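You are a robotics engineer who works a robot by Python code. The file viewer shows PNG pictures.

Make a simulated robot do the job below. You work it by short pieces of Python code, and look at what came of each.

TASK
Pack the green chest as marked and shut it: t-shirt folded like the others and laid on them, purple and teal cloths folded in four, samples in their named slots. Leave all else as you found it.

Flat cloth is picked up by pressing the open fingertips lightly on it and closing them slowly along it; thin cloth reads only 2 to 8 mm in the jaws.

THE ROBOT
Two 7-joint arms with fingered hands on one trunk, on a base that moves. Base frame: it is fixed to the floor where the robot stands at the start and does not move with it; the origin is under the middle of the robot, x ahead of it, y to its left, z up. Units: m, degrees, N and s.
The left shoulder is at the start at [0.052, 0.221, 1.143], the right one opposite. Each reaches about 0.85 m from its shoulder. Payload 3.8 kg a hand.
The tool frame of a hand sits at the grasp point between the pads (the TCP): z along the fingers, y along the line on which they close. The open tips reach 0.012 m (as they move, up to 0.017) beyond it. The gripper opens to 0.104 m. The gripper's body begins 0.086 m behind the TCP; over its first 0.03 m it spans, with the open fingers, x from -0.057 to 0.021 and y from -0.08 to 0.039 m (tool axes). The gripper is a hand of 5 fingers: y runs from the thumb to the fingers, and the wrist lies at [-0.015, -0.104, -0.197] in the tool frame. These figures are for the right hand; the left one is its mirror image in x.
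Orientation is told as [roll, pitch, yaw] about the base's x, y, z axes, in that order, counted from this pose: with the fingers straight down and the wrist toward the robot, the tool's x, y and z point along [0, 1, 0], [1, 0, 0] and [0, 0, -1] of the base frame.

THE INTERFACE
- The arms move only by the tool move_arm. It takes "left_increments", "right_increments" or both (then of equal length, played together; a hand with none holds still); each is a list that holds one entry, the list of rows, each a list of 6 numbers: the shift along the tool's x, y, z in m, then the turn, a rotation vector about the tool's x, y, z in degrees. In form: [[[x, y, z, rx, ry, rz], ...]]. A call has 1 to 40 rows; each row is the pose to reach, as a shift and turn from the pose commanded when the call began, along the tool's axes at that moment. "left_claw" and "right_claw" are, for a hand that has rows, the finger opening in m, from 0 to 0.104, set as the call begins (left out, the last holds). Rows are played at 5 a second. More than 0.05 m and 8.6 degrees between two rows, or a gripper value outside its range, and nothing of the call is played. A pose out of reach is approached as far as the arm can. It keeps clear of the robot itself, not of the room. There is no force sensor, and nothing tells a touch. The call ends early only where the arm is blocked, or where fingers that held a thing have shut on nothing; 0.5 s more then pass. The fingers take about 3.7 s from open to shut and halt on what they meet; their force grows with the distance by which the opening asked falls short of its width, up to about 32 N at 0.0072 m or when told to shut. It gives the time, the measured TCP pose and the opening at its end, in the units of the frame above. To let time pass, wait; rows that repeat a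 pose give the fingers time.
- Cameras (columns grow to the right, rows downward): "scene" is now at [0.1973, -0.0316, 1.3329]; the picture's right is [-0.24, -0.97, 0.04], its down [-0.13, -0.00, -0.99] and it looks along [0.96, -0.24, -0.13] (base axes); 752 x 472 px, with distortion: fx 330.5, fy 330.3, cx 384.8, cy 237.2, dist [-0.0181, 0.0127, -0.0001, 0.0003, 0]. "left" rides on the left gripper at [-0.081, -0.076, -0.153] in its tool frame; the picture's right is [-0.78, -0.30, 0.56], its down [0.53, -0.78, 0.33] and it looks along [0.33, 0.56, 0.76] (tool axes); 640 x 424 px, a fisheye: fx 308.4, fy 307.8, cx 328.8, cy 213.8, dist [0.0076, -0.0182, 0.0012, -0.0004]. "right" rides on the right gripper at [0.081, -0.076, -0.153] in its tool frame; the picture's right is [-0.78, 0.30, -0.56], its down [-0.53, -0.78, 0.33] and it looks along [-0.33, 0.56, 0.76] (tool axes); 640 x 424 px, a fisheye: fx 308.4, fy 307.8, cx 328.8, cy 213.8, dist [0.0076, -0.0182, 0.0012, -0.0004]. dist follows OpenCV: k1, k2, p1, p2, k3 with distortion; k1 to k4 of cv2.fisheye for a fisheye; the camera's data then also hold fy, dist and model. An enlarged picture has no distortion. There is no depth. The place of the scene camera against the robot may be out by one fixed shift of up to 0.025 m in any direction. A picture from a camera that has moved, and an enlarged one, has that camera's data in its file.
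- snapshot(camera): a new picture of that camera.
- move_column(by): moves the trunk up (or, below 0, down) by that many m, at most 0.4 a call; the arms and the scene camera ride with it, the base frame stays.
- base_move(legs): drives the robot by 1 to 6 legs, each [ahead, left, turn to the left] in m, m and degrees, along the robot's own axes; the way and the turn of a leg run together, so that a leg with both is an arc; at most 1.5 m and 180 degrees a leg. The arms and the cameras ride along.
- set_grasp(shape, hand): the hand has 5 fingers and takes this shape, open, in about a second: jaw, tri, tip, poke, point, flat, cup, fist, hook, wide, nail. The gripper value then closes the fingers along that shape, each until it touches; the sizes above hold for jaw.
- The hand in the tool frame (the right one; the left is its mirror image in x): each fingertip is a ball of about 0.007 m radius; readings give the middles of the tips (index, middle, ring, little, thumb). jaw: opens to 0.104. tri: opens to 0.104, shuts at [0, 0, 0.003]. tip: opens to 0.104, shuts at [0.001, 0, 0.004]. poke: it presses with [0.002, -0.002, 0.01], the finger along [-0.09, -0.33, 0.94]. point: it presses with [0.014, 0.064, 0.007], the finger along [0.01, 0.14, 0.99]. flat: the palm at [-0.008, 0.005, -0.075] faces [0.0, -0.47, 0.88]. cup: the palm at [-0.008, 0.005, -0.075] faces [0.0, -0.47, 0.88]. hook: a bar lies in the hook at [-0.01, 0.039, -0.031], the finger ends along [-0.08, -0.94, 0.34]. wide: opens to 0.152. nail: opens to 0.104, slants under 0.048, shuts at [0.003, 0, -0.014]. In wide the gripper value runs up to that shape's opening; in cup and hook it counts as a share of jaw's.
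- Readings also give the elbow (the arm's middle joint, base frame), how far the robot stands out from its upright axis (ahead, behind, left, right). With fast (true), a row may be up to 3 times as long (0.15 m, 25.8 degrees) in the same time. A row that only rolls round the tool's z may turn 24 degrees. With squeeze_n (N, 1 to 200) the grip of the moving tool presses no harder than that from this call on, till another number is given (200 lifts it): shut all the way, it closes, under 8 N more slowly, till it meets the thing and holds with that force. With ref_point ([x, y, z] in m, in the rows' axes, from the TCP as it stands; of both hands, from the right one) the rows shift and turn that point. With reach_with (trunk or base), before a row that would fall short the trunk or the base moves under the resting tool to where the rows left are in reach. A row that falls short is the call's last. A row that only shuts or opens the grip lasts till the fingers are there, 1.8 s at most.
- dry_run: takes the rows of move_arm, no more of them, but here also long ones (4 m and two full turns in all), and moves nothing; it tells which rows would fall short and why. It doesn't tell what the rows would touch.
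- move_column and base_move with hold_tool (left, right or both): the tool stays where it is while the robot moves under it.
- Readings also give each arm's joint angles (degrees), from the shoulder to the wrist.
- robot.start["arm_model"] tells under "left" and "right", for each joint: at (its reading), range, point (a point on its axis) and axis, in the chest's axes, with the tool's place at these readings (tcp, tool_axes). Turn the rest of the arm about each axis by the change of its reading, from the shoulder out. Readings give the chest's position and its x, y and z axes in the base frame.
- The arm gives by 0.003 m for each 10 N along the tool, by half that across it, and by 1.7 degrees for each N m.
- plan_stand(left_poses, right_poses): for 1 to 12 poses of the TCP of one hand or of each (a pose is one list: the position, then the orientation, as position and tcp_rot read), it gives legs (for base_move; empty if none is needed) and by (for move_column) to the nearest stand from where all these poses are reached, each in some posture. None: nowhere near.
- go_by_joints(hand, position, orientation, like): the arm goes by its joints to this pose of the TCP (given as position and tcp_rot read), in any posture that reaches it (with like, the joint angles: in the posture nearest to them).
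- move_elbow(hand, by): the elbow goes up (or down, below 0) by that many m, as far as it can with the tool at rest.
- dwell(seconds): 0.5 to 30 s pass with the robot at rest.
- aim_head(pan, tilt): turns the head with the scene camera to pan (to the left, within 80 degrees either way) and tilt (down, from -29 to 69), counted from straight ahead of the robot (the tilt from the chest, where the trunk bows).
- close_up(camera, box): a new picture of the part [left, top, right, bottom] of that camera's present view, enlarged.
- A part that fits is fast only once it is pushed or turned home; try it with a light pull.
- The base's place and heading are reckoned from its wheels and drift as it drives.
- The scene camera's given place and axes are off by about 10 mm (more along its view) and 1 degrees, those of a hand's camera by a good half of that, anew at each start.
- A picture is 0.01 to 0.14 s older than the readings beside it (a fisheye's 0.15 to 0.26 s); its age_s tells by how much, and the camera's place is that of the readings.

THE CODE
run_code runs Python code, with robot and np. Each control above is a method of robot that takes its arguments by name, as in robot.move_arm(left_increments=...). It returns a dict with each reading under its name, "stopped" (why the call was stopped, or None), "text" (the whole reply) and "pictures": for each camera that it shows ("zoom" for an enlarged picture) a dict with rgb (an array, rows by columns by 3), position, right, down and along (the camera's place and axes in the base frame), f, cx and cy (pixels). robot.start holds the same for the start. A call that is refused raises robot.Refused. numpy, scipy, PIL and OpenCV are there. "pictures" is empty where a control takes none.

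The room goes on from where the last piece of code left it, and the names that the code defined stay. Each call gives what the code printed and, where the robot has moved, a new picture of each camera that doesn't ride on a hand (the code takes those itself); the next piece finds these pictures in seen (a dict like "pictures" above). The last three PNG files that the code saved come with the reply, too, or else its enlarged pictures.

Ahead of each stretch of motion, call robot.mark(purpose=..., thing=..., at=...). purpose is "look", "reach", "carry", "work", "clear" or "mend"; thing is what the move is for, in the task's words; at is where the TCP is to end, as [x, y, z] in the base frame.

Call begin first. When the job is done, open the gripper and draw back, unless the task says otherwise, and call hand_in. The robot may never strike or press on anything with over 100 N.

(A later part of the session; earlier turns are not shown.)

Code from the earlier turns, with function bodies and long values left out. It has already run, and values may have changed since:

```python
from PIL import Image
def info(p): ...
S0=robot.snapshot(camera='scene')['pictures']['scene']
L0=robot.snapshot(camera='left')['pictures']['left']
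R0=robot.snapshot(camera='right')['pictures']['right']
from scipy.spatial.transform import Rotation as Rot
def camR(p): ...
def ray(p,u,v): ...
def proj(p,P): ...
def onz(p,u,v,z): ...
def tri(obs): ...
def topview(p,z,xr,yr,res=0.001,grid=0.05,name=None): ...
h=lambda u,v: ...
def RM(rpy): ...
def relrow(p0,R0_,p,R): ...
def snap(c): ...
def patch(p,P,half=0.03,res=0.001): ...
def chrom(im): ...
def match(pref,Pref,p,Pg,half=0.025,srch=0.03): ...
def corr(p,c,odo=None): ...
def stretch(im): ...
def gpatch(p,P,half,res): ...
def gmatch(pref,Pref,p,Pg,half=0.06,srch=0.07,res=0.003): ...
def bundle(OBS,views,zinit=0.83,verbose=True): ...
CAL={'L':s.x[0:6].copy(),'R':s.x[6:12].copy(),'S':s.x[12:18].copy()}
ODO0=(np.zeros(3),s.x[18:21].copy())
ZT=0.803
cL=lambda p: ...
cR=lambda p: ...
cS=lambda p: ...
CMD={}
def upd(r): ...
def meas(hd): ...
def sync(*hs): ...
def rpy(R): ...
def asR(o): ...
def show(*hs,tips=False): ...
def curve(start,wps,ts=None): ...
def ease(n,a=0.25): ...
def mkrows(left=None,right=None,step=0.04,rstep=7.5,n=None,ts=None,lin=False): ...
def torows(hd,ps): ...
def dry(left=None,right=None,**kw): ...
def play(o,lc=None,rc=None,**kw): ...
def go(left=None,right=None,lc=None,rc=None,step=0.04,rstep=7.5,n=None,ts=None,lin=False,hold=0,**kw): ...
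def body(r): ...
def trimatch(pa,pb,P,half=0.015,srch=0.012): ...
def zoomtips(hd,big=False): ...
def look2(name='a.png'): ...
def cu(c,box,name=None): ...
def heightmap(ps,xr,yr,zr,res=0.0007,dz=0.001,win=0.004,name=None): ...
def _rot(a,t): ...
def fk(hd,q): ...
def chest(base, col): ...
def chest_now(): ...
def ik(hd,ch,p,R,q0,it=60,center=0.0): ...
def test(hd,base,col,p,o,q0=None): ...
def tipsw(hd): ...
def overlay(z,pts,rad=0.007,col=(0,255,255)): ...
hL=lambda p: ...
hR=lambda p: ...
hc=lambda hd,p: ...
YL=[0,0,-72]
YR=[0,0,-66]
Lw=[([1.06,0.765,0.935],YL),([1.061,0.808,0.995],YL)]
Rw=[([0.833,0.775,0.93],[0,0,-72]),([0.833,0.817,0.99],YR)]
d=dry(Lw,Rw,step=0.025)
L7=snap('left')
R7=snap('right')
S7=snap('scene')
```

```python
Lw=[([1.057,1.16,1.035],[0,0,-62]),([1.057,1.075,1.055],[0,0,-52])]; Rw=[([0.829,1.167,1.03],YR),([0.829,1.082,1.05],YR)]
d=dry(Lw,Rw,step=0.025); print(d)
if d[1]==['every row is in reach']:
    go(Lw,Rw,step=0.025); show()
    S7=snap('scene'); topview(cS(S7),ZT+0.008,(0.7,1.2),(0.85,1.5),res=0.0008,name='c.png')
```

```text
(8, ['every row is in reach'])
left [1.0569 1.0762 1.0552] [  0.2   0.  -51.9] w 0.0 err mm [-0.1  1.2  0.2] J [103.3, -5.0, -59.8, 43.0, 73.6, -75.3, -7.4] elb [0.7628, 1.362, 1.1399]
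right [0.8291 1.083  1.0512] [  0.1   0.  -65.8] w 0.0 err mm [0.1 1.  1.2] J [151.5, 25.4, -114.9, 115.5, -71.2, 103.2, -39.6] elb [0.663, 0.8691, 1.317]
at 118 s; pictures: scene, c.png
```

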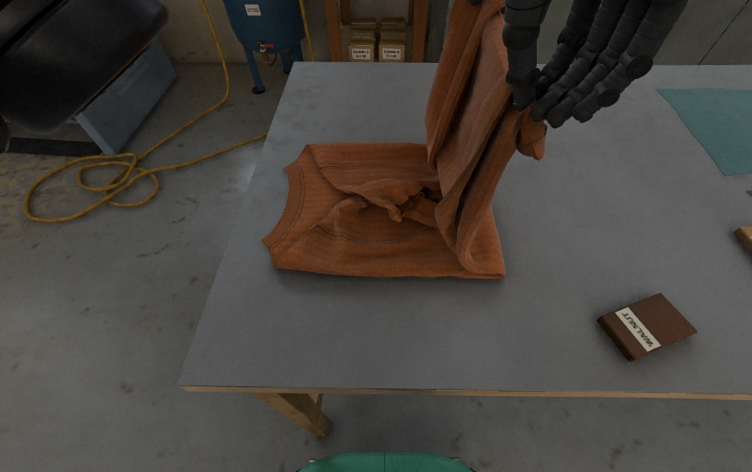

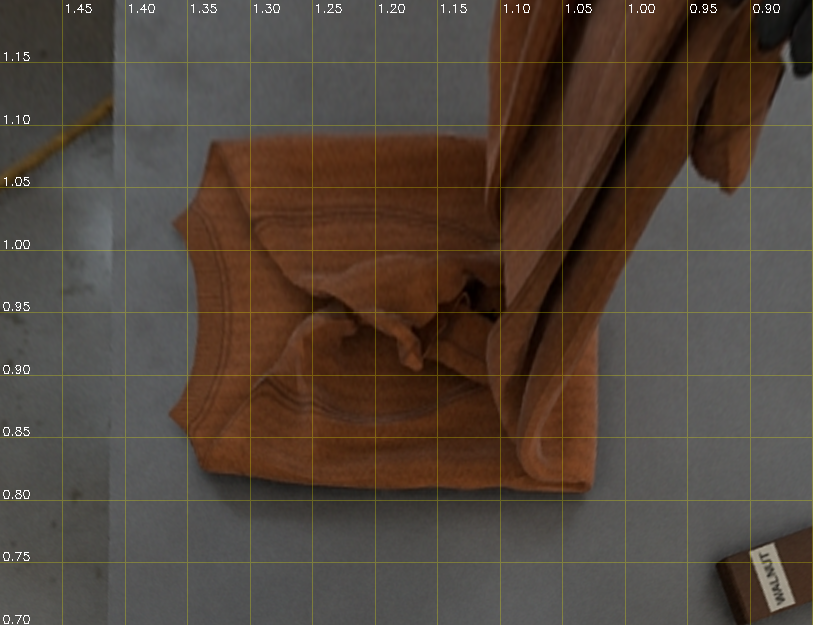

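```python
base=(0.413,1.115,0.6)
for y,z,yl,yr in [(1.005,1.11,-45,-60),(0.995,1.07,-45,-60),(1.1,1.04,-55,-60),(1.2,0.96,-60,-50),(1.27,0.85,-60,-45),(1.27,0.85,-60,-55),(1.035,0.83,-72,-70)]:
    print(y,z,test('left',base,1.118,[1.057,y,z],[0,0,yl]),test('right',base,1.118,[0.829,y+0.007,z],[0,0,yr]))
```

```text
1.005 1.11 l e=0 q=[114, -7, -70, 35, 85, -75, -2] elb=[0.75 1.28 1.19] r e=0 q=[152, 28, -107, 111, -72, 110, -49] elb=[0.65 0.78 1.32]
0.995 1.07 l e=0 q=[110, -5, -72, 41, 82, -71, 1] elb=[0.76 1.28 1.17] r e=0 q=[148, 30, -109, 117, -76, 107, -46] elb=[0.66 0.77 1.3 ]
1.1 1.04 l e=0 q=[102, 14, -67, 59, 86, -74, -12] elb=[0.76 1.38 1.13] r e=0 q=[145, 9, -109, 104, -71, 103, -38] elb=[0.69 0.88 1.31]
1.2 0.96 l e=0 q=[90, 28, -63, 68, 88, -73, -26] elb=[0.74 1.45 1.07] r e=0 q=[133, -8, -108, 93, -79, 98, -38] elb=[0.72 0.97 1.26]
1.27 0.85 l e=0 q=[75, 34, -56, 67, 85, -68, -38] elb=[0.71 1.48 1.01] r e=0 q=[111, -21, -109, 77, -98, 99, -39] elb=[0.74 1.03 1.15]
1.27 0.85 l e=0 q=[75, 34, -56, 67, 85, -68, -38] elb=[0.71 1.48 1.01] r e=4 q=[102, -21, -103, 71, -104, 109, -34] elb=[0.74 1.03 1.11]
1.035 0.83 l e=0 q=[83, -1, -65, 38, 84, -62, -43] elb=[0.76 1.31 1.04] r e=0 q=[120, 14, -121, 113, -92, 95, -16] elb=[0.76 0.85 1.19]
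at 118 s; pictures: none, as the robot has not moved
```

```python
TL=[-10,-14,-50]
Lw=[([1.057,1.04,1.10],[-6,-9,-51]),([1.057,0.985,1.112],TL)]; Rw=[([0.829,1.047,1.095],[0,0,-64]),([0.829,0.992,1.107],[0,0,-64])]
d=dry(Lw,Rw,step=0.025); print(d)
if d[1]==['every row is in reach']:
    go(Lw,Rw,step=0.025); show()
    S7=snap('scene'); topview(cS(S7),ZT+0.008,(0.7,1.2),(0.85,1.5),res=0.0008,name='c.png'); z=cu('scene',[400,100,620,310],'a.png')
```

```text
(6, ['every row is in reach'])
left [1.0571 0.9853 1.1124] [ -9.9 -14.3 -50. ] w 0.0 err mm [0.1 0.3 0.4] J [112.8, -13.0, -73.7, 28.8, 100.8, -57.4, -8.2] elb [0.7459, 1.3201, 1.1801]
right [0.8293 0.9921 1.1079] [  0.2   0.  -64. ] w 0.0 err mm [0.3 0.1 0.9] J [159.3, 42.9, -116.9, 119.2, -76.3, 109.4, -55.2] elb [0.6109, 0.79, 1.3043]
at 120 s; pictures: scene, c.png, a.png
```

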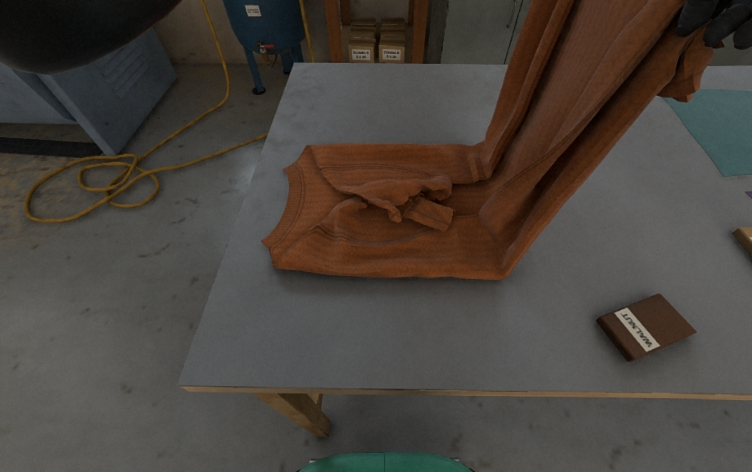

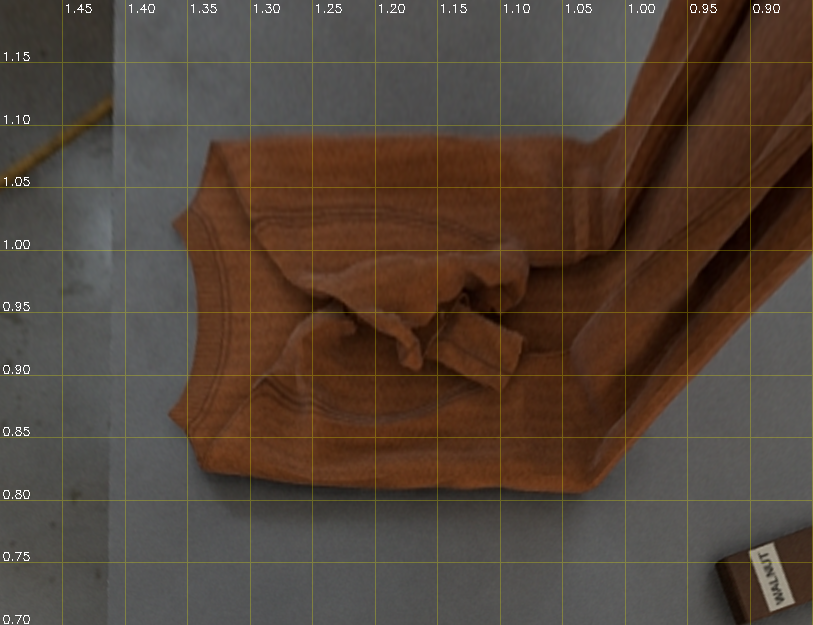

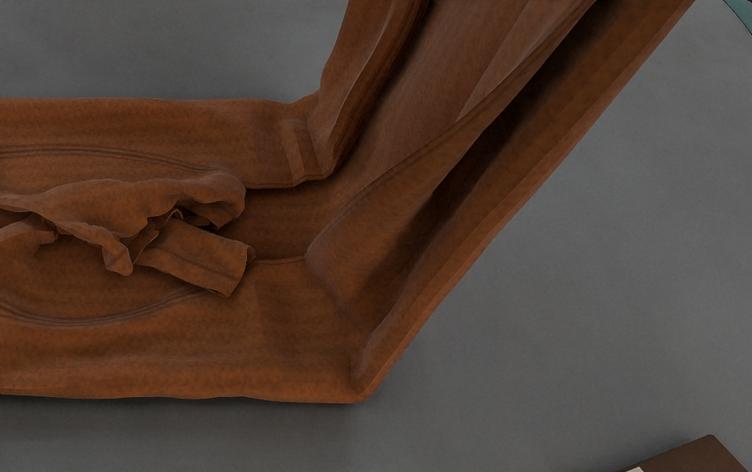

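```python
path=[(0.972,1.072,-50,-64),(1.05,1.05,-54,-64),(1.13,1.005,-60,-64),(1.20,0.94,-65,-62),(1.245,0.88,-68,-60),(1.262,0.842,-70,-60)]
tl=[(-8,-11),(-4,-6),(0,0),(0,0),(0,0),(0,0)]
Lw=[([1.057,y,z],[t[0],t[1],a]) for (y,z,a,b),t in zip(path,tl)]; Rw=[([0.829,y+0.003,z-0.003],[0,0,b]) for y,z,a,b in path]
d=dry(Lw,Rw,step=0.025); print(d)
if d[1]==['every row is in reach']:
    go(Lw,Rw,step=0.025); show()
    S7=snap('scene'); topview(cS(S7),ZT+0.008,(0.7,1.2),(0.85,1.5),res=0.0008,name='c.png')
    L7=snap('left');R7=snap('right');Image.fromarray(np.hstack([L7['rgb'],R7['rgb']])).save('b.png')
```

```text
(27, ['every row is in reach'])
left [1.0574 1.2624 0.8417] [ -0.1  -0.2 -70.1] w 0.0 err mm [ 0.4  0.4 -0.3] J [89.2, 26.8, -82.3, 60.3, 105.5, -58.7, -45.3] elb [0.7439, 1.5177, 1.0612]
right [0.8294 1.265  0.8399] [  0.1  -0.3 -59.8] w 0.0 err mm [0.4 0.  0.9] J [106.2, -6.6, -106.4, 90.4, -99.6, 107.1, -24.4] elb [0.765, 1.0329, 1.13]
at 127 s; pictures: scene, c.png, b.png
```

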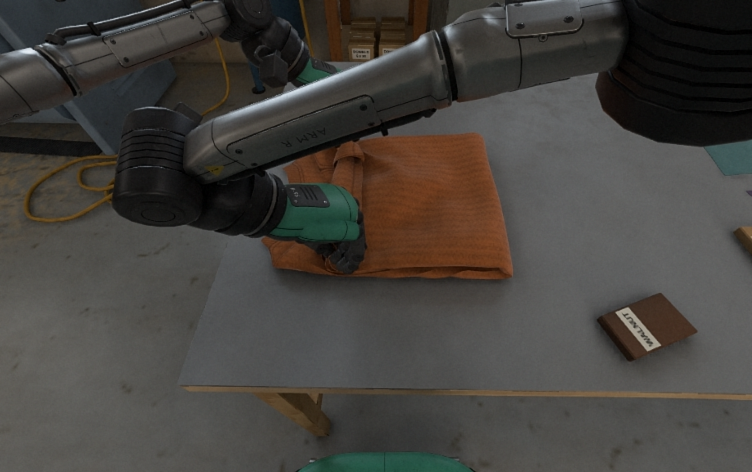

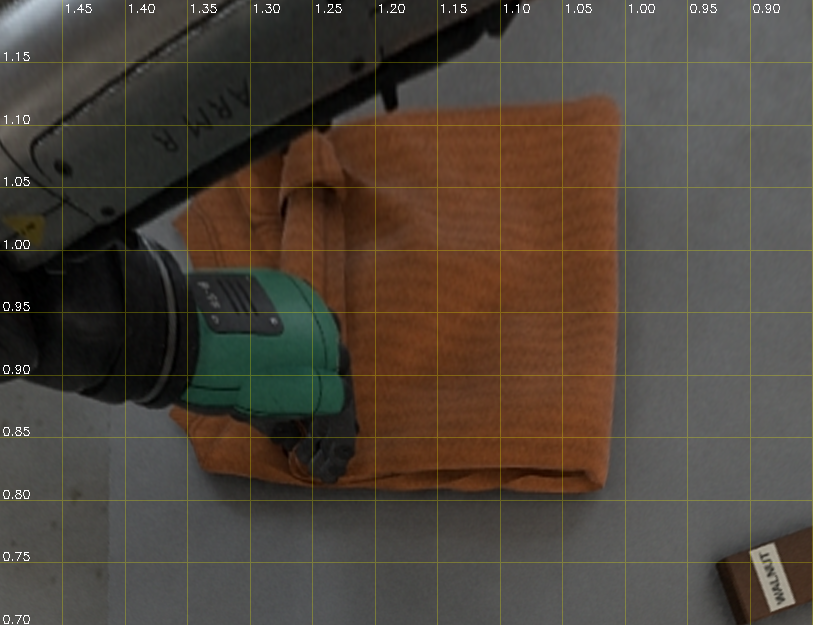

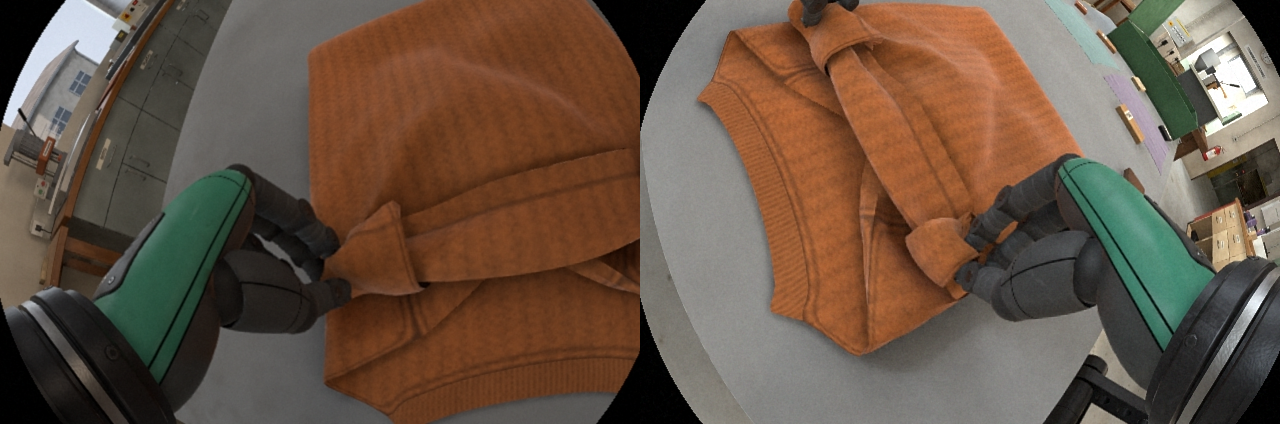

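```python
robot.mark(purpose="clear", thing="t-shirt hem", at=[1.06,1.285,0.9])
go([([1.052,1.284,0.845],[0,0,-70])],[([0.822,1.284,0.842],[0,0,-60])],n=9,lin=True,lc=0.055,rc=0.055)
go([([1.052,1.287,0.89],[0,0,-70])],[([0.822,1.287,0.89],[0,0,-60])],step=0.015); show()
L7=snap('left');R7=snap('right');Image.fromarray(np.hstack([L7['rgb'],R7['rgb']])).save('b.png'); look2()
```

```text
left [1.0513 1.2872 0.8905] [  0.   -0.2 -70.1] w 0.0547 err mm [-0.7  0.2  0.5] J [92.3, 31.5, -80.0, 64.7, 105.9, -63.6, -43.5] elb [0.7359, 1.5411, 1.0791]
right [0.8215 1.288  0.8906] [  0.1  -0.2 -59.8] w 0.0552 err mm [-0.5  1.   0.6] J [106.0, -8.9, -98.2, 87.7, -100.0, 115.0, -26.3] elb [0.7611, 1.0449, 1.135]
at 131 s; pictures: scene, b.png, a.png
```

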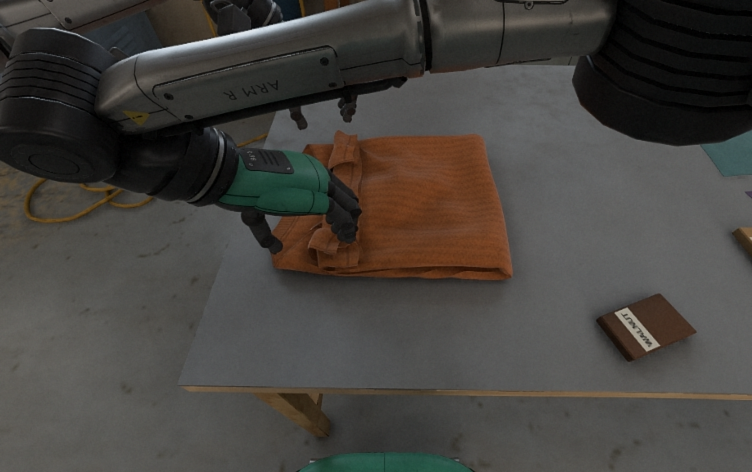

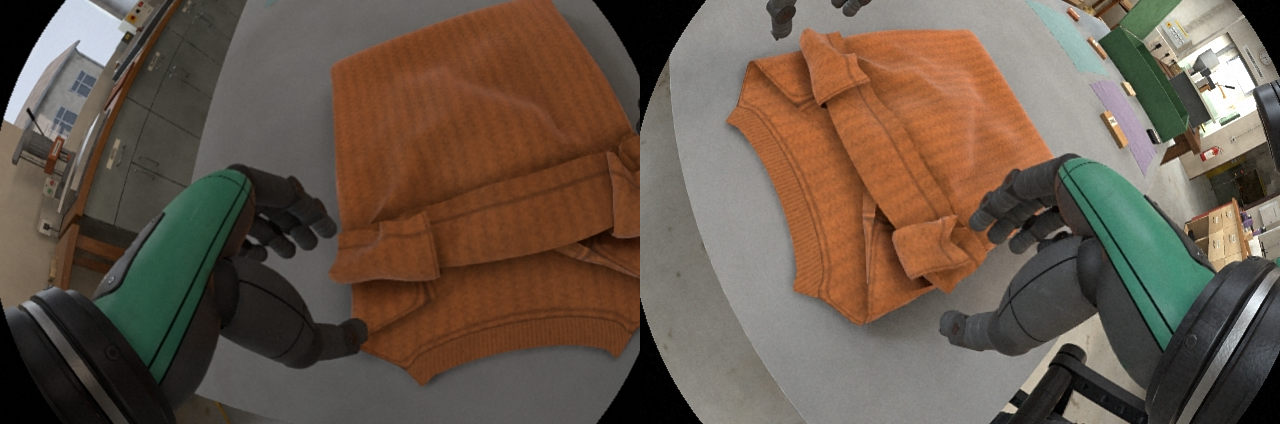

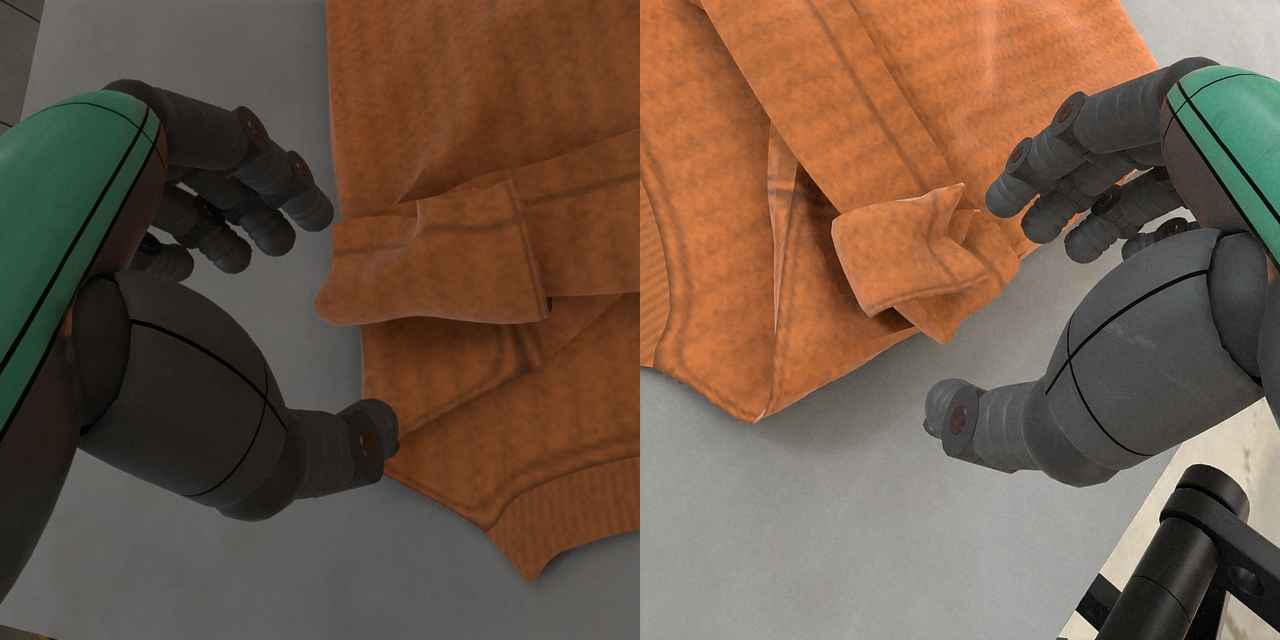

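```python
r0=corr(R0,CAL['R'],ODO0); l0=corr(L0,CAL['L'],ODO0); s0=corr(S0,CAL['S'],ODO0); sI=corr(robot.start['pictures']['scene'],CAL['S'],ODO0)
print('bench leg foot',onz(r0,*h(428,692),0),onz(l0,*h(1240,485),0),onz(s0,720,465,0))
print('table leg foot',onz(r0,*h(420,603),0),onz(s0,573,450,0))
for z in (0.75,0.8,0.85): print('bench corner',z,onz(r0,*h(563,742),z),onz(r0,*h(735,310),z),onz(r0,*h(960,848),z))
print('lid top',tri([(r0,*h(980,73)),(sI,429,166)]),'hinge R',tri([(r0,*h(738,276)),(sI,431,310)]))
print('chest NR top',tri([(r0,*h(640,545)),(sI,523,395)]),'NL',tri([(r0,*h(191,243)),(sI,193,437)]))
print('stack',tri([(r0,*h(513,211)),(l0,*h(950,166)),(s0,525,157)]),tri([(r0,*h(655,312)),(l0,*h(1082,85)),(s0,642,162)]),tri([(r0,*h(394,370)),(l0,*h(1098,328))]))
print('rack top',tri([(r0,*h(312,183)),(l0,*h(873,341))]), 'divider far top',tri([(r0,*h(513,157)),(l0,*h(886,154)),(s0,506,139)]))
print('floor far right',tri([(r0,*h(690,308)),(l0,*h(1063,59))]))
topview(r0,0.78,(0.2,1.5),(-1.0,0.2),res=0.0015,grid=0.1,name='a.png')
```

```text
bench leg foot [ 0.5123 -0.545   0.    ] [ 0.5164 -0.5339  0.    ] [ 0.7578 -0.8771  0.    ]
table leg foot [ 0.6996 -0.4371  0.    ] [ 0.6935 -0.4464  0.    ]
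bench corner 0.75 [ 0.4802 -0.5538  0.75  ] [ 1.3217 -0.5851  0.75  ] [ 0.4808 -1.6143  0.75  ]
bench corner 0.8 [ 0.4765 -0.5293  0.8   ] [ 1.261  -0.5585  0.8   ] [ 0.4771 -1.518   0.8   ]
bench corner 0.85 [ 0.4729 -0.5048  0.85  ] [ 1.2004 -0.5319  0.85  ] [ 0.4734 -1.4217  0.85  ]
lid top (array([ 1.261 , -0.48  ,  1.4012]), [0.0022, 0.0022]) hinge R (array([ 1.194 , -0.4864,  0.9132]), [0.0028, 0.0028])
chest NR top (array([ 0.6995, -0.4776,  0.9207]), [0.0025, 0.0025]) NL (array([0.6953, 0.1084, 0.9344]), [0.0008, 0.0008])
stack (array([ 1.0837, -0.1443,  0.8364]), [0.0018, 0.0055, 0.0041]) (array([ 1.0593, -0.4061,  0.8584]), [0.0093, 0.0017, 0.0077]) (array([ 0.7598, -0.145 ,  0.8389]), [0.0011, 0.0011])
rack top (array([0.9143, 0.0986, 0.841 ]), [0.0015, 0.0015]) divider far top (array([ 1.1653, -0.089 ,  0.8495]), [0.0016, 0.0006, 0.0015])
floor far right (array([ 1.1601, -0.4637,  0.8203]), [0.0039, 0.0039])
at 131 s; pictures: a.png
```

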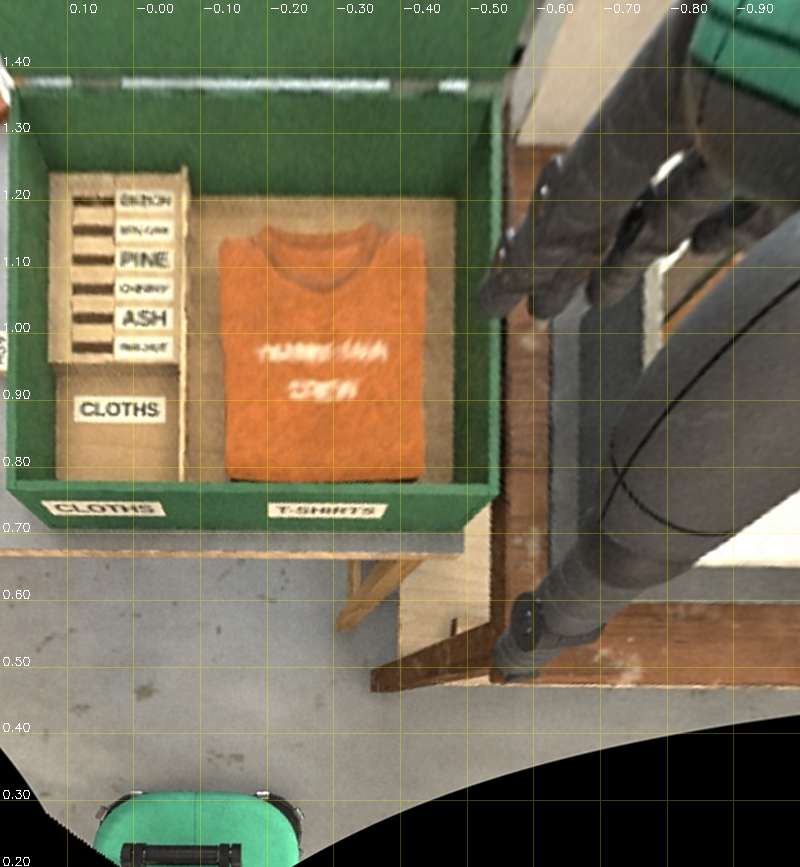

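```python
print('router near-left',tri([(r0,*h(772,696)),(sI,614,366)]),'far-left',tri([(r0,*h(792,447)),(sI,495,292)]))
robot.mark(purpose="reach", thing="folded t-shirt", at=[1.06,1.03,0.83])
def ori(yaw,pitch=0,roll=0): return Rot.from_euler('z',yaw,degrees=True).as_matrix()@RM([roll,pitch,0])
OL=ori(-75,15);OR=ori(-75,15)
dy=0.10
Lw=[([1.06,1.21,0.915],ori(-72,8)),([1.06,1.025+dy,0.905],OL)]; Rw=[([0.83,1.21,0.915],ori(-66,8)),([0.838,1.03+dy,0.905],OR)]
d=dry(Lw,Rw); print(d)
print(dry(Lw+[([1.06,1.025+dy,0.82],OL)],Rw+[([0.838,1.03+dy,0.82],OR)]))
```

```text
router near-left (array([ 0.5786, -0.5817,  1.0431]), [0.0222, 0.0222]) far-left (array([ 0.7908, -0.483 ,  1.1067]), [0.0204, 0.0204])
(6, ['left hand would fall short: row 6 (row 6: the arm is stretched; short by 0.013 m and 1.0 degrees; the last pose is in reach with the trunk moved by -0.05 m; with reach_with the robot looks for a place from which the rows are in reach)'])
(10, ['left hand would fall short: row 6, 7, 8, 9, 10 (row 6: the arm is stretched; short by 0.007 m and 1.0 degrees; the last pose is in reach with the trunk moved by -0.15 m; with reach_with the robot looks for a place from which the rows are in reach)'])
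at 131 s; pictures: scene
```

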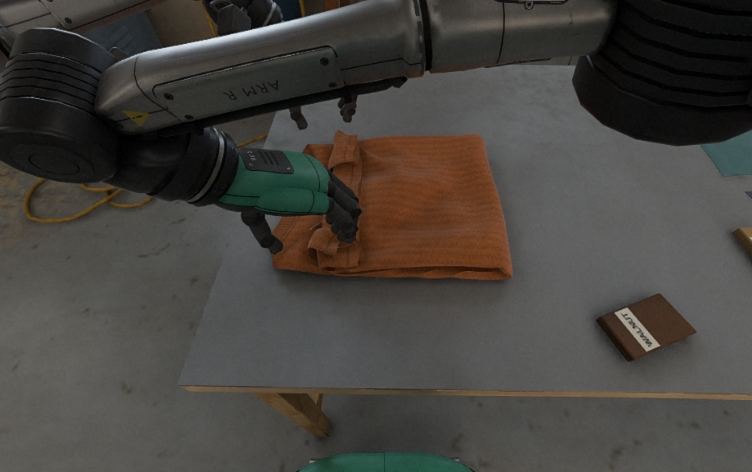

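```python
dy=0.17;dx=-0.015
Lw=[([1.06+dx,1.025+dy,0.905],OL)]; Rw=[([0.838+dx,1.03+dy,0.905],OR)]
d=dry(Lw+[([1.06+dx,1.025+dy,0.82],OL)],Rw+[([0.838+dx,1.03+dy,0.82],OR)]); print(d)
if d[1]==['every row is in reach']:
    go(Lw,Rw,lc=0.042,rc=0.042)
    body(robot.base_move(legs=[[-dx,-dy,-0.6]])); show()
    L7=snap('left');R7=snap('right');S7=snap('scene')
    a=topview(hL(L7),ZT+0.015,(0.76,1.16),(0.9,1.3),res=0.0007);b=topview(hR(R7),ZT+0.015,(0.76,1.16),(0.9,1.3),res=0.0007)
    Image.fromarray(np.hstack([a,b])).save('b.png')
    H,C=heightmap([cL(L7),cR(R7)],(0.78,1.14),(0.96,1.2),(0.795,0.87),res=0.0006,name='a.png')
```

```text
(7, ['every row is in reach'])
base [0.4297, 1.0198, -0.6] chest [0.4533, 1.0166, 1.1175] bow 10.6 travel [-0.192, 0.265] out [0.7, 0.37, 0.31, 0.33]
left [1.0595 1.0134 0.9057] [  0.1  15.1 -75.8] w 0.0421 err mm [0. 0. 0.] J [100.2, 8.0, -86.2, 46.4, 100.6, -75.1, -38.6] elb [0.787, 1.2481, 1.1111]
right [0.8379 1.0221 0.9056] [  0.2  14.9 -75.9] w 0.0414 err mm [0. 0. 0.] J [117.4, 14.8, -103.1, 106.5, -82.8, 98.6, -16.0] elb [0.7691, 0.748, 1.188]
at 134 s; pictures: scene, b.png, a.png
```

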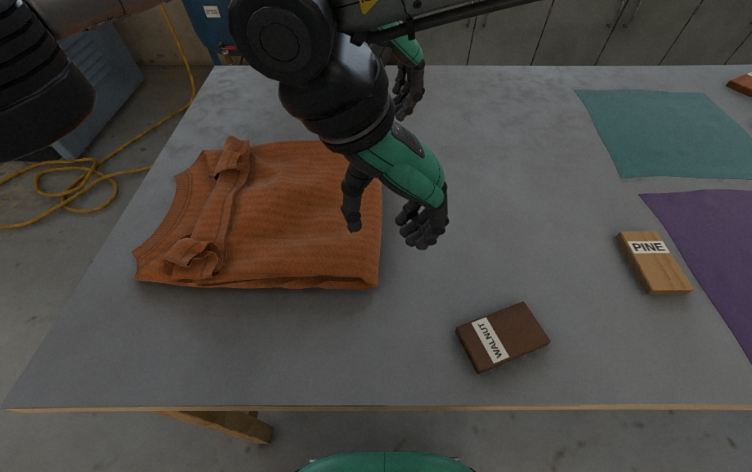

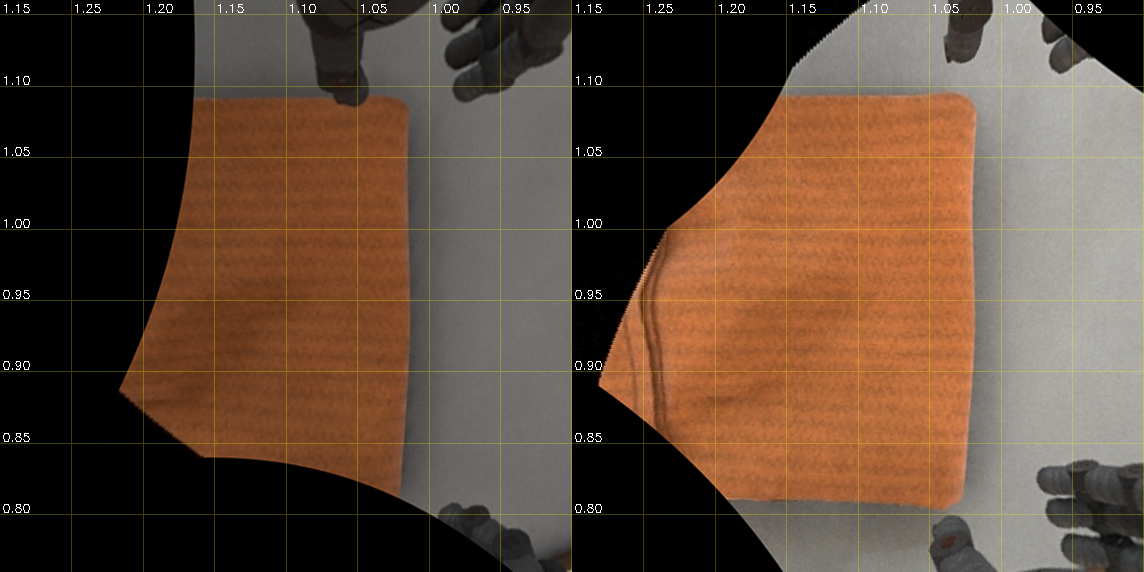

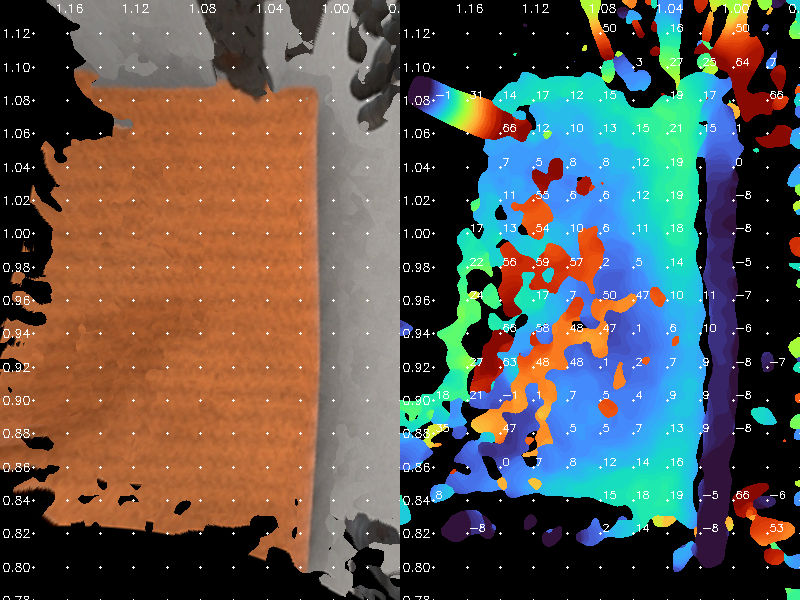

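```python
OL=ori(-78,13);OR=ori(-78,13)
go([([1.056,1.029,0.86],OL),([1.056,1.031,0.8205],OL)],[([0.842,1.038,0.86],OR),([0.842,1.041,0.8205],OR)],step=0.015,hold=1); show(tips=True); look2('a.png')
z=cu('scene',[290,170,470,320],'c.png')
```

```text
left [1.056  1.0315 0.8225] [ -0.1  13.  -77.9] w 0.0421 err mm [0.  0.5 2. ] J [91.2, 11.8, -85.4, 49.0, 97.9, -68.2, -44.0] elb [0.7819, 1.2671, 1.0649]
   tips [[-0.0059, 0.0279, 0.0039], [0.0111, 0.0278, 0.0043], [0.0266, 0.0282, 0.0003], [0.0418, 0.0306, -0.0127], [-0.0001, -0.0286, 0.0023]]
right [0.8419 1.0417 0.8211] [  0.   13.1 -77.9] w 0.0414 err mm [-0.1  0.7  0.6] J [109.3, 7.2, -109.9, 99.4, -89.3, 93.6, -12.2] elb [0.782, 0.7849, 1.145]
   tips [[0.0057, 0.0284, 0.0049], [-0.0106, 0.028, 0.0043], [-0.028, 0.0294, 0.0007], [-0.0425, 0.0309, -0.0118], [-0.0004, -0.0284, 0.0026]]
at 136 s; pictures: scene, a.png, c.png
```

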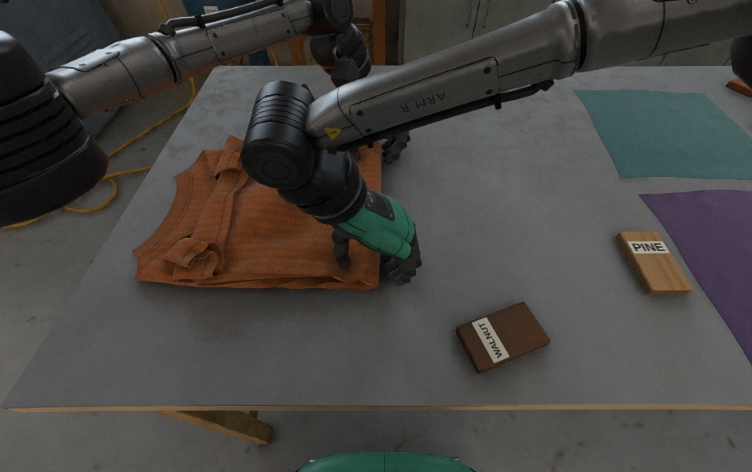

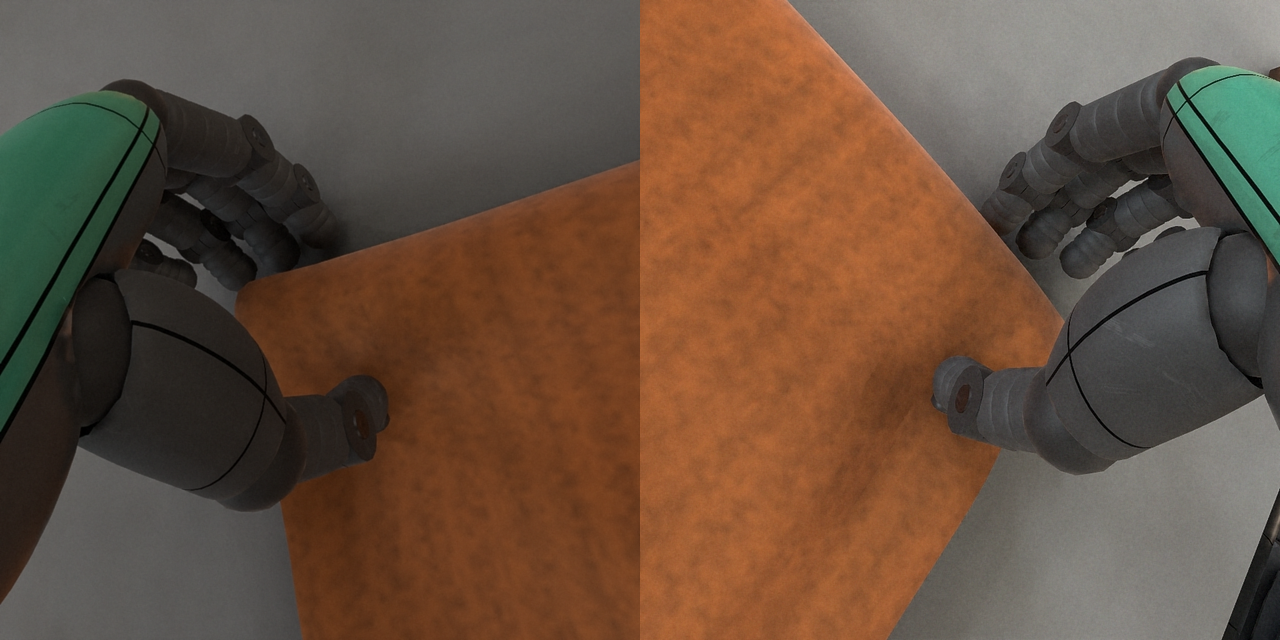

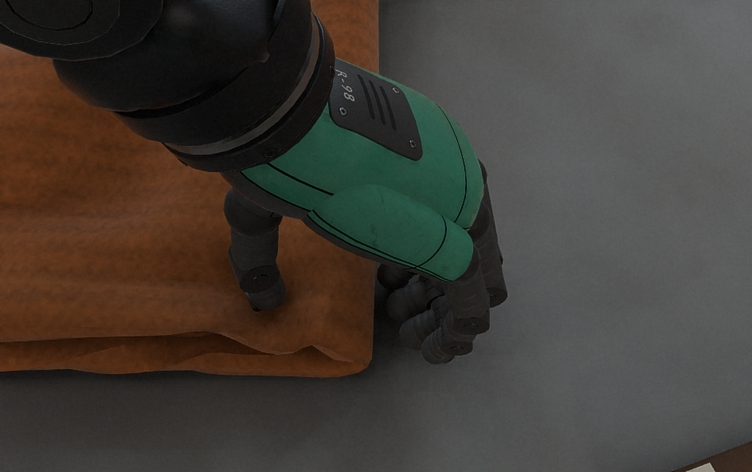

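```python
def scoop(hd,w0,w1,yaw,p0,p1,n,dz=0.0):
    p,R=CMD[hd]; th=p+R@[0,-(w0/2+0.007),0.003]+[0,0,dz]; out=[]
    for i in range(1,n+1):
        u=i/n; w=w0+(w1-w0)*u; Ri=ori(yaw,p0+(p1-p0)*u**1.3); out.append((th-Ri@[0,-(w/2+0.007),0.003],Ri))
    return out
o={'left':scoop('left',0.042,0.006,-78,13,26,7),'right':scoop('right',0.042,0.006,-78,13,26,7,dz=-0.0015)}
for hd in o: o[hd]+=[o[hd][-1]]*2
print(robot.dry_run(**{hd+'_increments':[torows(hd,ps)] for hd,ps in o.items()})['text'].split('\n')[0])
play(o,lc=0,rc=0,squeeze_n=16); show(tips=True); look2('a.png')
robot.mark(purpose="carry", thing="folded t-shirt", at=[0.77,-0.165,0.87])
go([([1.054,1.06,0.885],ori(-78,12))],[([0.840,1.07,0.885],ori(-78,12))],step=0.015); show(tips=True); look2('b.png')
z=cu('scene',[230,130,470,320],'c.png')
```

```text
every row is in reach
left [1.0524 1.0494 0.8231] [  0.1  25.7 -78. ] w 0.0 err mm [0.1 1.1 0.9] J [94.1, 4.9, -89.8, 40.8, 93.7, -76.4, -42.7] elb [0.7849, 1.232, 1.0779]
   tips [[-0.0071, 0.0046, 0.0046], [0.0114, 0.0032, 0.0057], [0.0278, 0.0009, 0.0009], [0.043, 0.0028, -0.0123], [-0.0001, -0.014, 0.0035]]
right [0.8384 1.0592 0.8203] [  0.   25.8 -77.9] w 0.0 err mm [ 0.1  0.9 -0.4] J [106.8, 14.3, -106.7, 103.5, -90.3, 84.7, -14.0] elb [0.779, 0.7502, 1.1332]
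   tips [[0.0071, 0.0058, 0.0051], [-0.0108, 0.006, 0.0051], [-0.0272, 0.0012, 0.0011], [-0.0428, 0.0018, -0.0118], [0.0001, -0.014, 0.0042]]
left [1.0542 1.0609 0.8852] [  0.   11.9 -77.9] w 0.0 err mm [0.2 0.9 0.2] J [96.6, 19.0, -84.1, 57.0, 100.9, -72.7, -42.1] elb [0.7799, 1.3039, 1.0929]
   tips [[-0.0076, 0.006, 0.0053], [0.0111, 0.0037, 0.0063], [0.0278, 0.0009, 0.0009], [0.043, 0.0028, -0.0123], [-0.0001, -0.014, 0.0035]]
right [0.8403 1.0716 0.8838] [ -0.   12.1 -77.9] w 0.0 err mm [ 0.3  1.6 -1.2] J [114.0, 2.9, -103.6, 95.3, -83.1, 100.5, -13.0] elb [0.7771, 0.8081, 1.1711]
   tips [[0.0074, 0.007, 0.0048], [-0.0108, 0.006, 0.0051], [-0.0272, 0.0012, 0.0011], [-0.0428, 0.0018, -0.0118], [0.0012, -0.0132, 0.0031]]
at 141 s; pictures: scene, a.png, b.png, c.png
```

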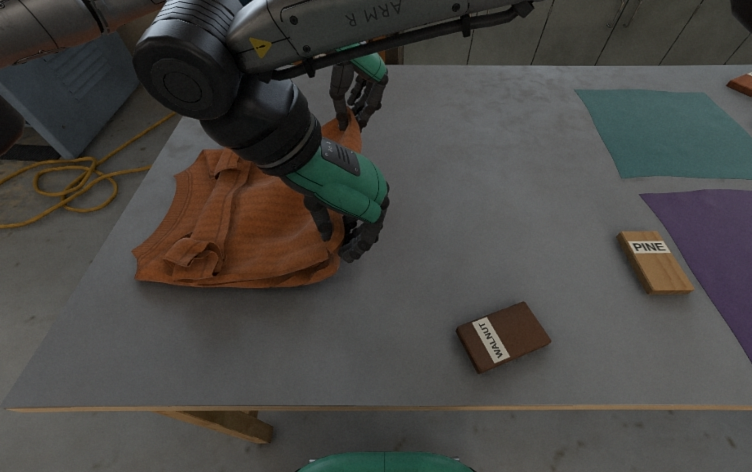

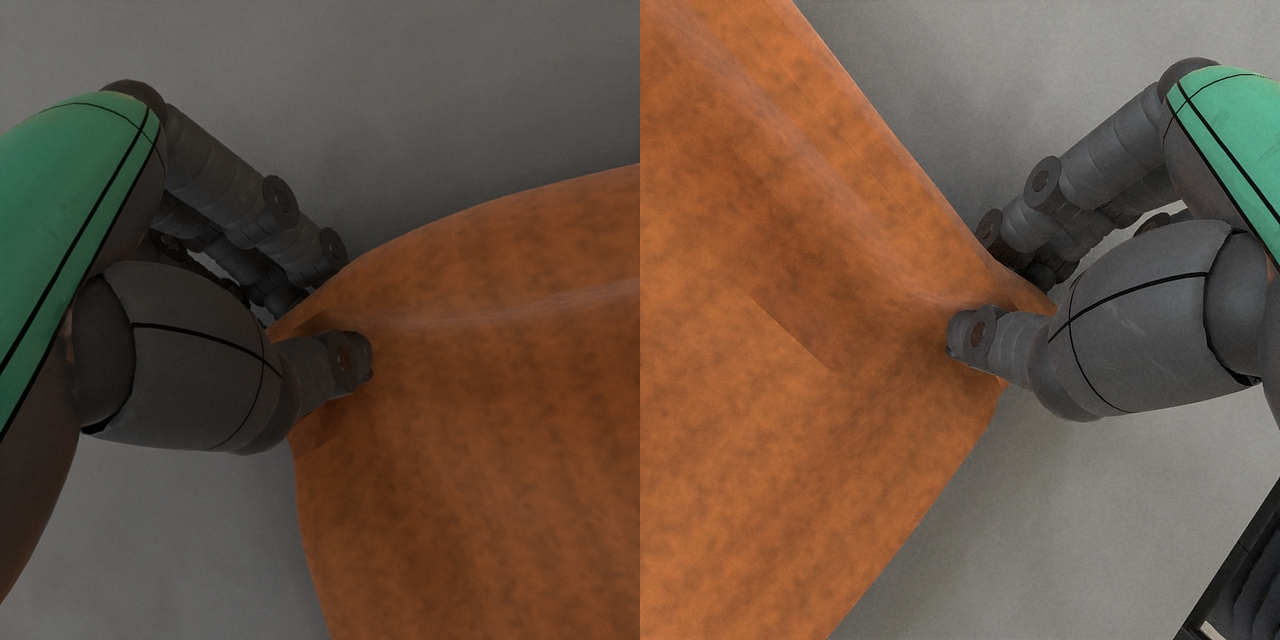

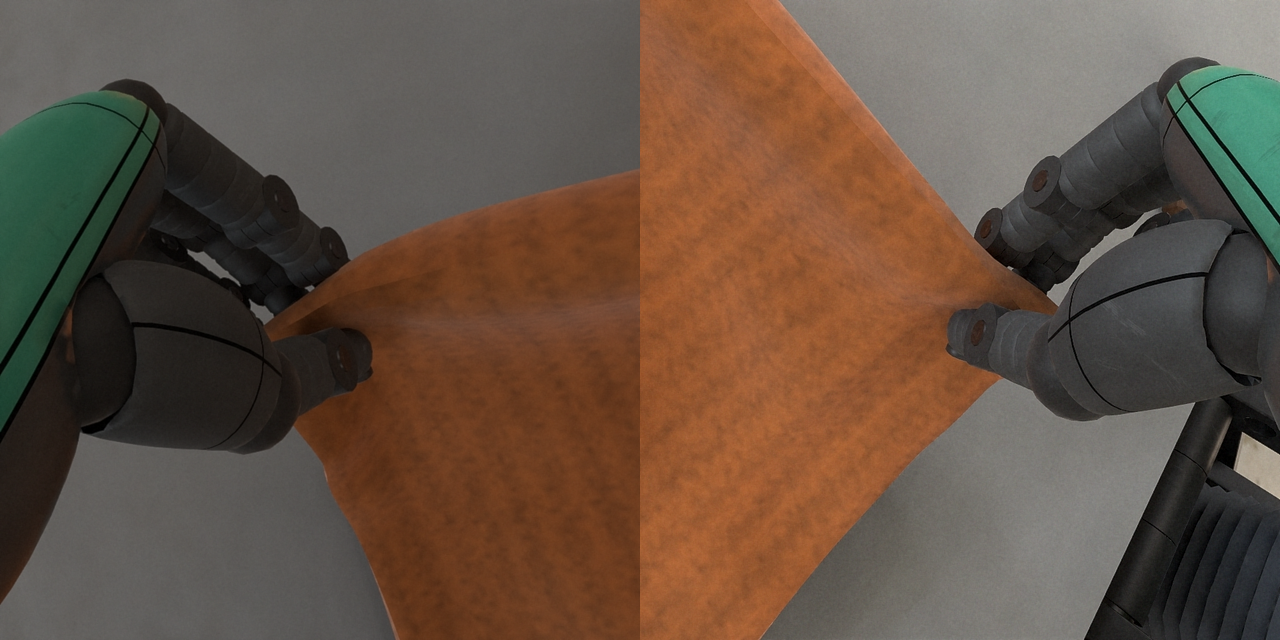

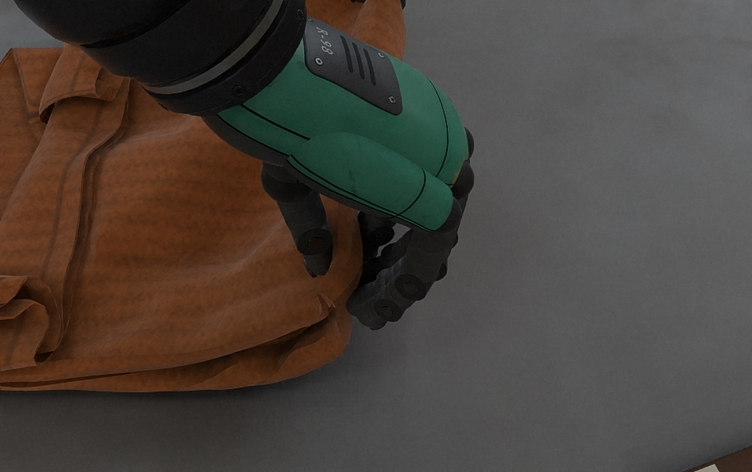

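```python
Lw=[([1.054,1.10,0.97],ori(-76,4)),([1.054,1.115,1.06],ori(-74,0))]; Rw=[([0.840,1.108,0.97],ori(-74,4)),([0.840,1.12,1.06],ori(-70,0))]
d=dry(Lw,Rw,step=0.025); print(d)
assert d[1]==['every row is in reach']
go(Lw,Rw,step=0.025); show()
body(robot.move_column(by=0.17)); show()
def pair(c,phi,half,yl,yr,pitch=0):
    e=np.array([np.cos(np.radians(phi)),np.sin(np.radians(phi)),0]); c=np.array(c,float)
    return (c+half*e,ori(yl,pitch)),(c-half*e,ori(yr,pitch))
c0=(CMD['left'][0]+CMD['right'][0])/2; c1=np.array([0.96,0.93,1.31])
W=[pair(c0+(c1-c0)*u,90*u,0.107,-74+78*u,-70+74*u,-8*u) for u in np.linspace(0,1,7)[1:]]
Lw=[w[0] for w in W];Rw=[w[1] for w in W]
d=dry(Lw,Rw,step=0.025,rstep=5,ts=np.linspace(0,1,7)[1:]); print(d)
z=cu('scene',[100,0,700,400],'c.png')
```

```text
(10, ['every row is in reach'])
left [1.0545 1.1159 1.06  ] [ -0.1  -0.2 -74. ] w 0.0 err mm [0.5 0.9 0. ] J [107.5, 29.7, -74.4, 60.5, 110.4, -81.3, -40.2] elb [0.76, 1.3569, 1.1501]
right [0.8399 1.1216 1.0591] [ -0.2   0.1 -70.1] w 0.0 err mm [-0.1  1.6 -0.9] J [138.6, -14.3, -101.5, 72.6, -67.4, 115.3, -33.1] elb [0.712, 0.8951, 1.2751]
base [0.4297, 1.02, -0.5] chest [0.4079, 1.0186, 1.2921] bow 1.5 travel [-0.362, 0.095] out [0.69, 0.37, 0.33, 0.29]
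left [1.0551 1.1167 1.2284] [  0.1   0.  -74.1] w 0.0 err mm [0. 0. 0.] J [88.5, 10.7, -36.5, 37.3, 73.8, -94.9, -51.5] elb [0.7401, 1.2738, 1.301]
right [0.8405 1.1219 1.2278] [  0.2   0.  -70.2] w 0.0 err mm [0. 0. 0.] J [124.2, -16.2, -103.3, 64.0, -74.7, 115.2, -39.6] elb [0.679, 0.9039, 1.433]
(20, ['every row is in reach'])
at 151 s; pictures: scene, c.png
```

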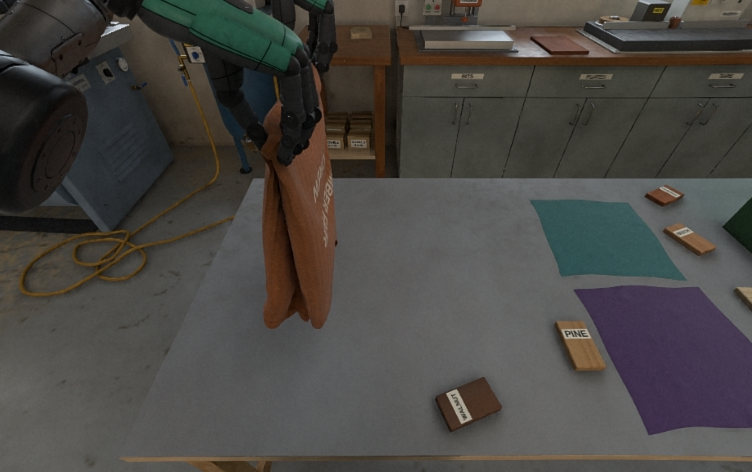

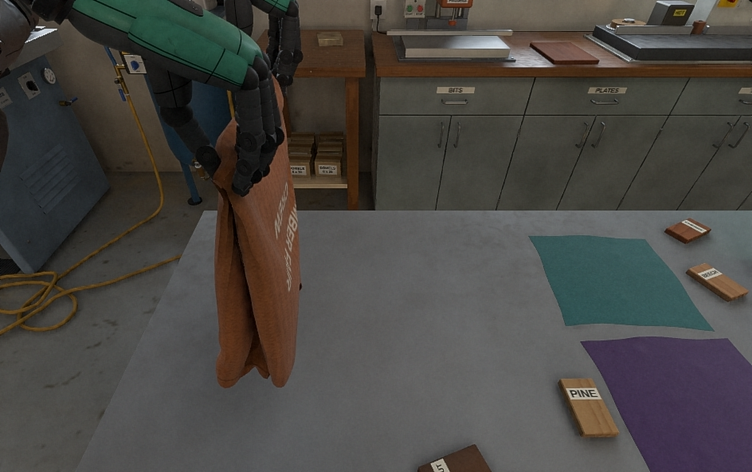

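```python
go(Lw,Rw,step=0.025,rstep=5,ts=np.linspace(0,1,7)[1:]); show()
z=cu('scene',[100,0,752,472],'c.png')
body(robot.base_move(legs=[[-0.055,-1.12,0.5]])); show()
upd(robot.aim_head(pan=-10,tilt=42))
L8=snap('left');R8=snap('right');S8=snap('scene')
Image.fromarray(np.hstack([L8['rgb'],R8['rgb']])).save('b.png')
```

```text
left [0.9593 1.0365 1.3116] [ 0.  -7.9  4.3] w 0.0 err mm [-0.7 -0.5  1.6] J [87.8, 14.0, -50.7, 92.3, 39.1, -110.6, 55.6] elb [0.739, 1.285, 1.2899]
right [0.9604 0.8234 1.3117] [ 0.  -7.7  4. ] w 0.0 err mm [0.4 0.4 1.7] J [131.6, 53.1, -105.1, 102.1, -94.7, 70.0, -133.4] elb [0.6, 0.579, 1.412]
base [0.3589, -0.0947, -1.2] chest [0.3367, -0.0943, 1.2904] bow 1.5 travel [-0.361, 0.096] out [0.57, 0.37, 0.34, 0.51]
left [ 0.8891 -0.0836  1.3117] [ 0.  -7.9  3.5] w 0.0 err mm [0. 0. 0.] J [87.8, 14.0, -50.7, 92.3, 39.1, -110.6, 55.6] elb [0.672, 0.1669, 1.29]
right [ 0.8873 -0.2969  1.3126] [ 0.  -7.7  3.2] w 0.0 err mm [0. 0. 0.] J [131.6, 53.0, -105.1, 102.0, -94.7, 70.0, -133.4] elb [0.524, -0.536, 1.4122]
at 166 s; pictures: scene, c.png, b.png
```

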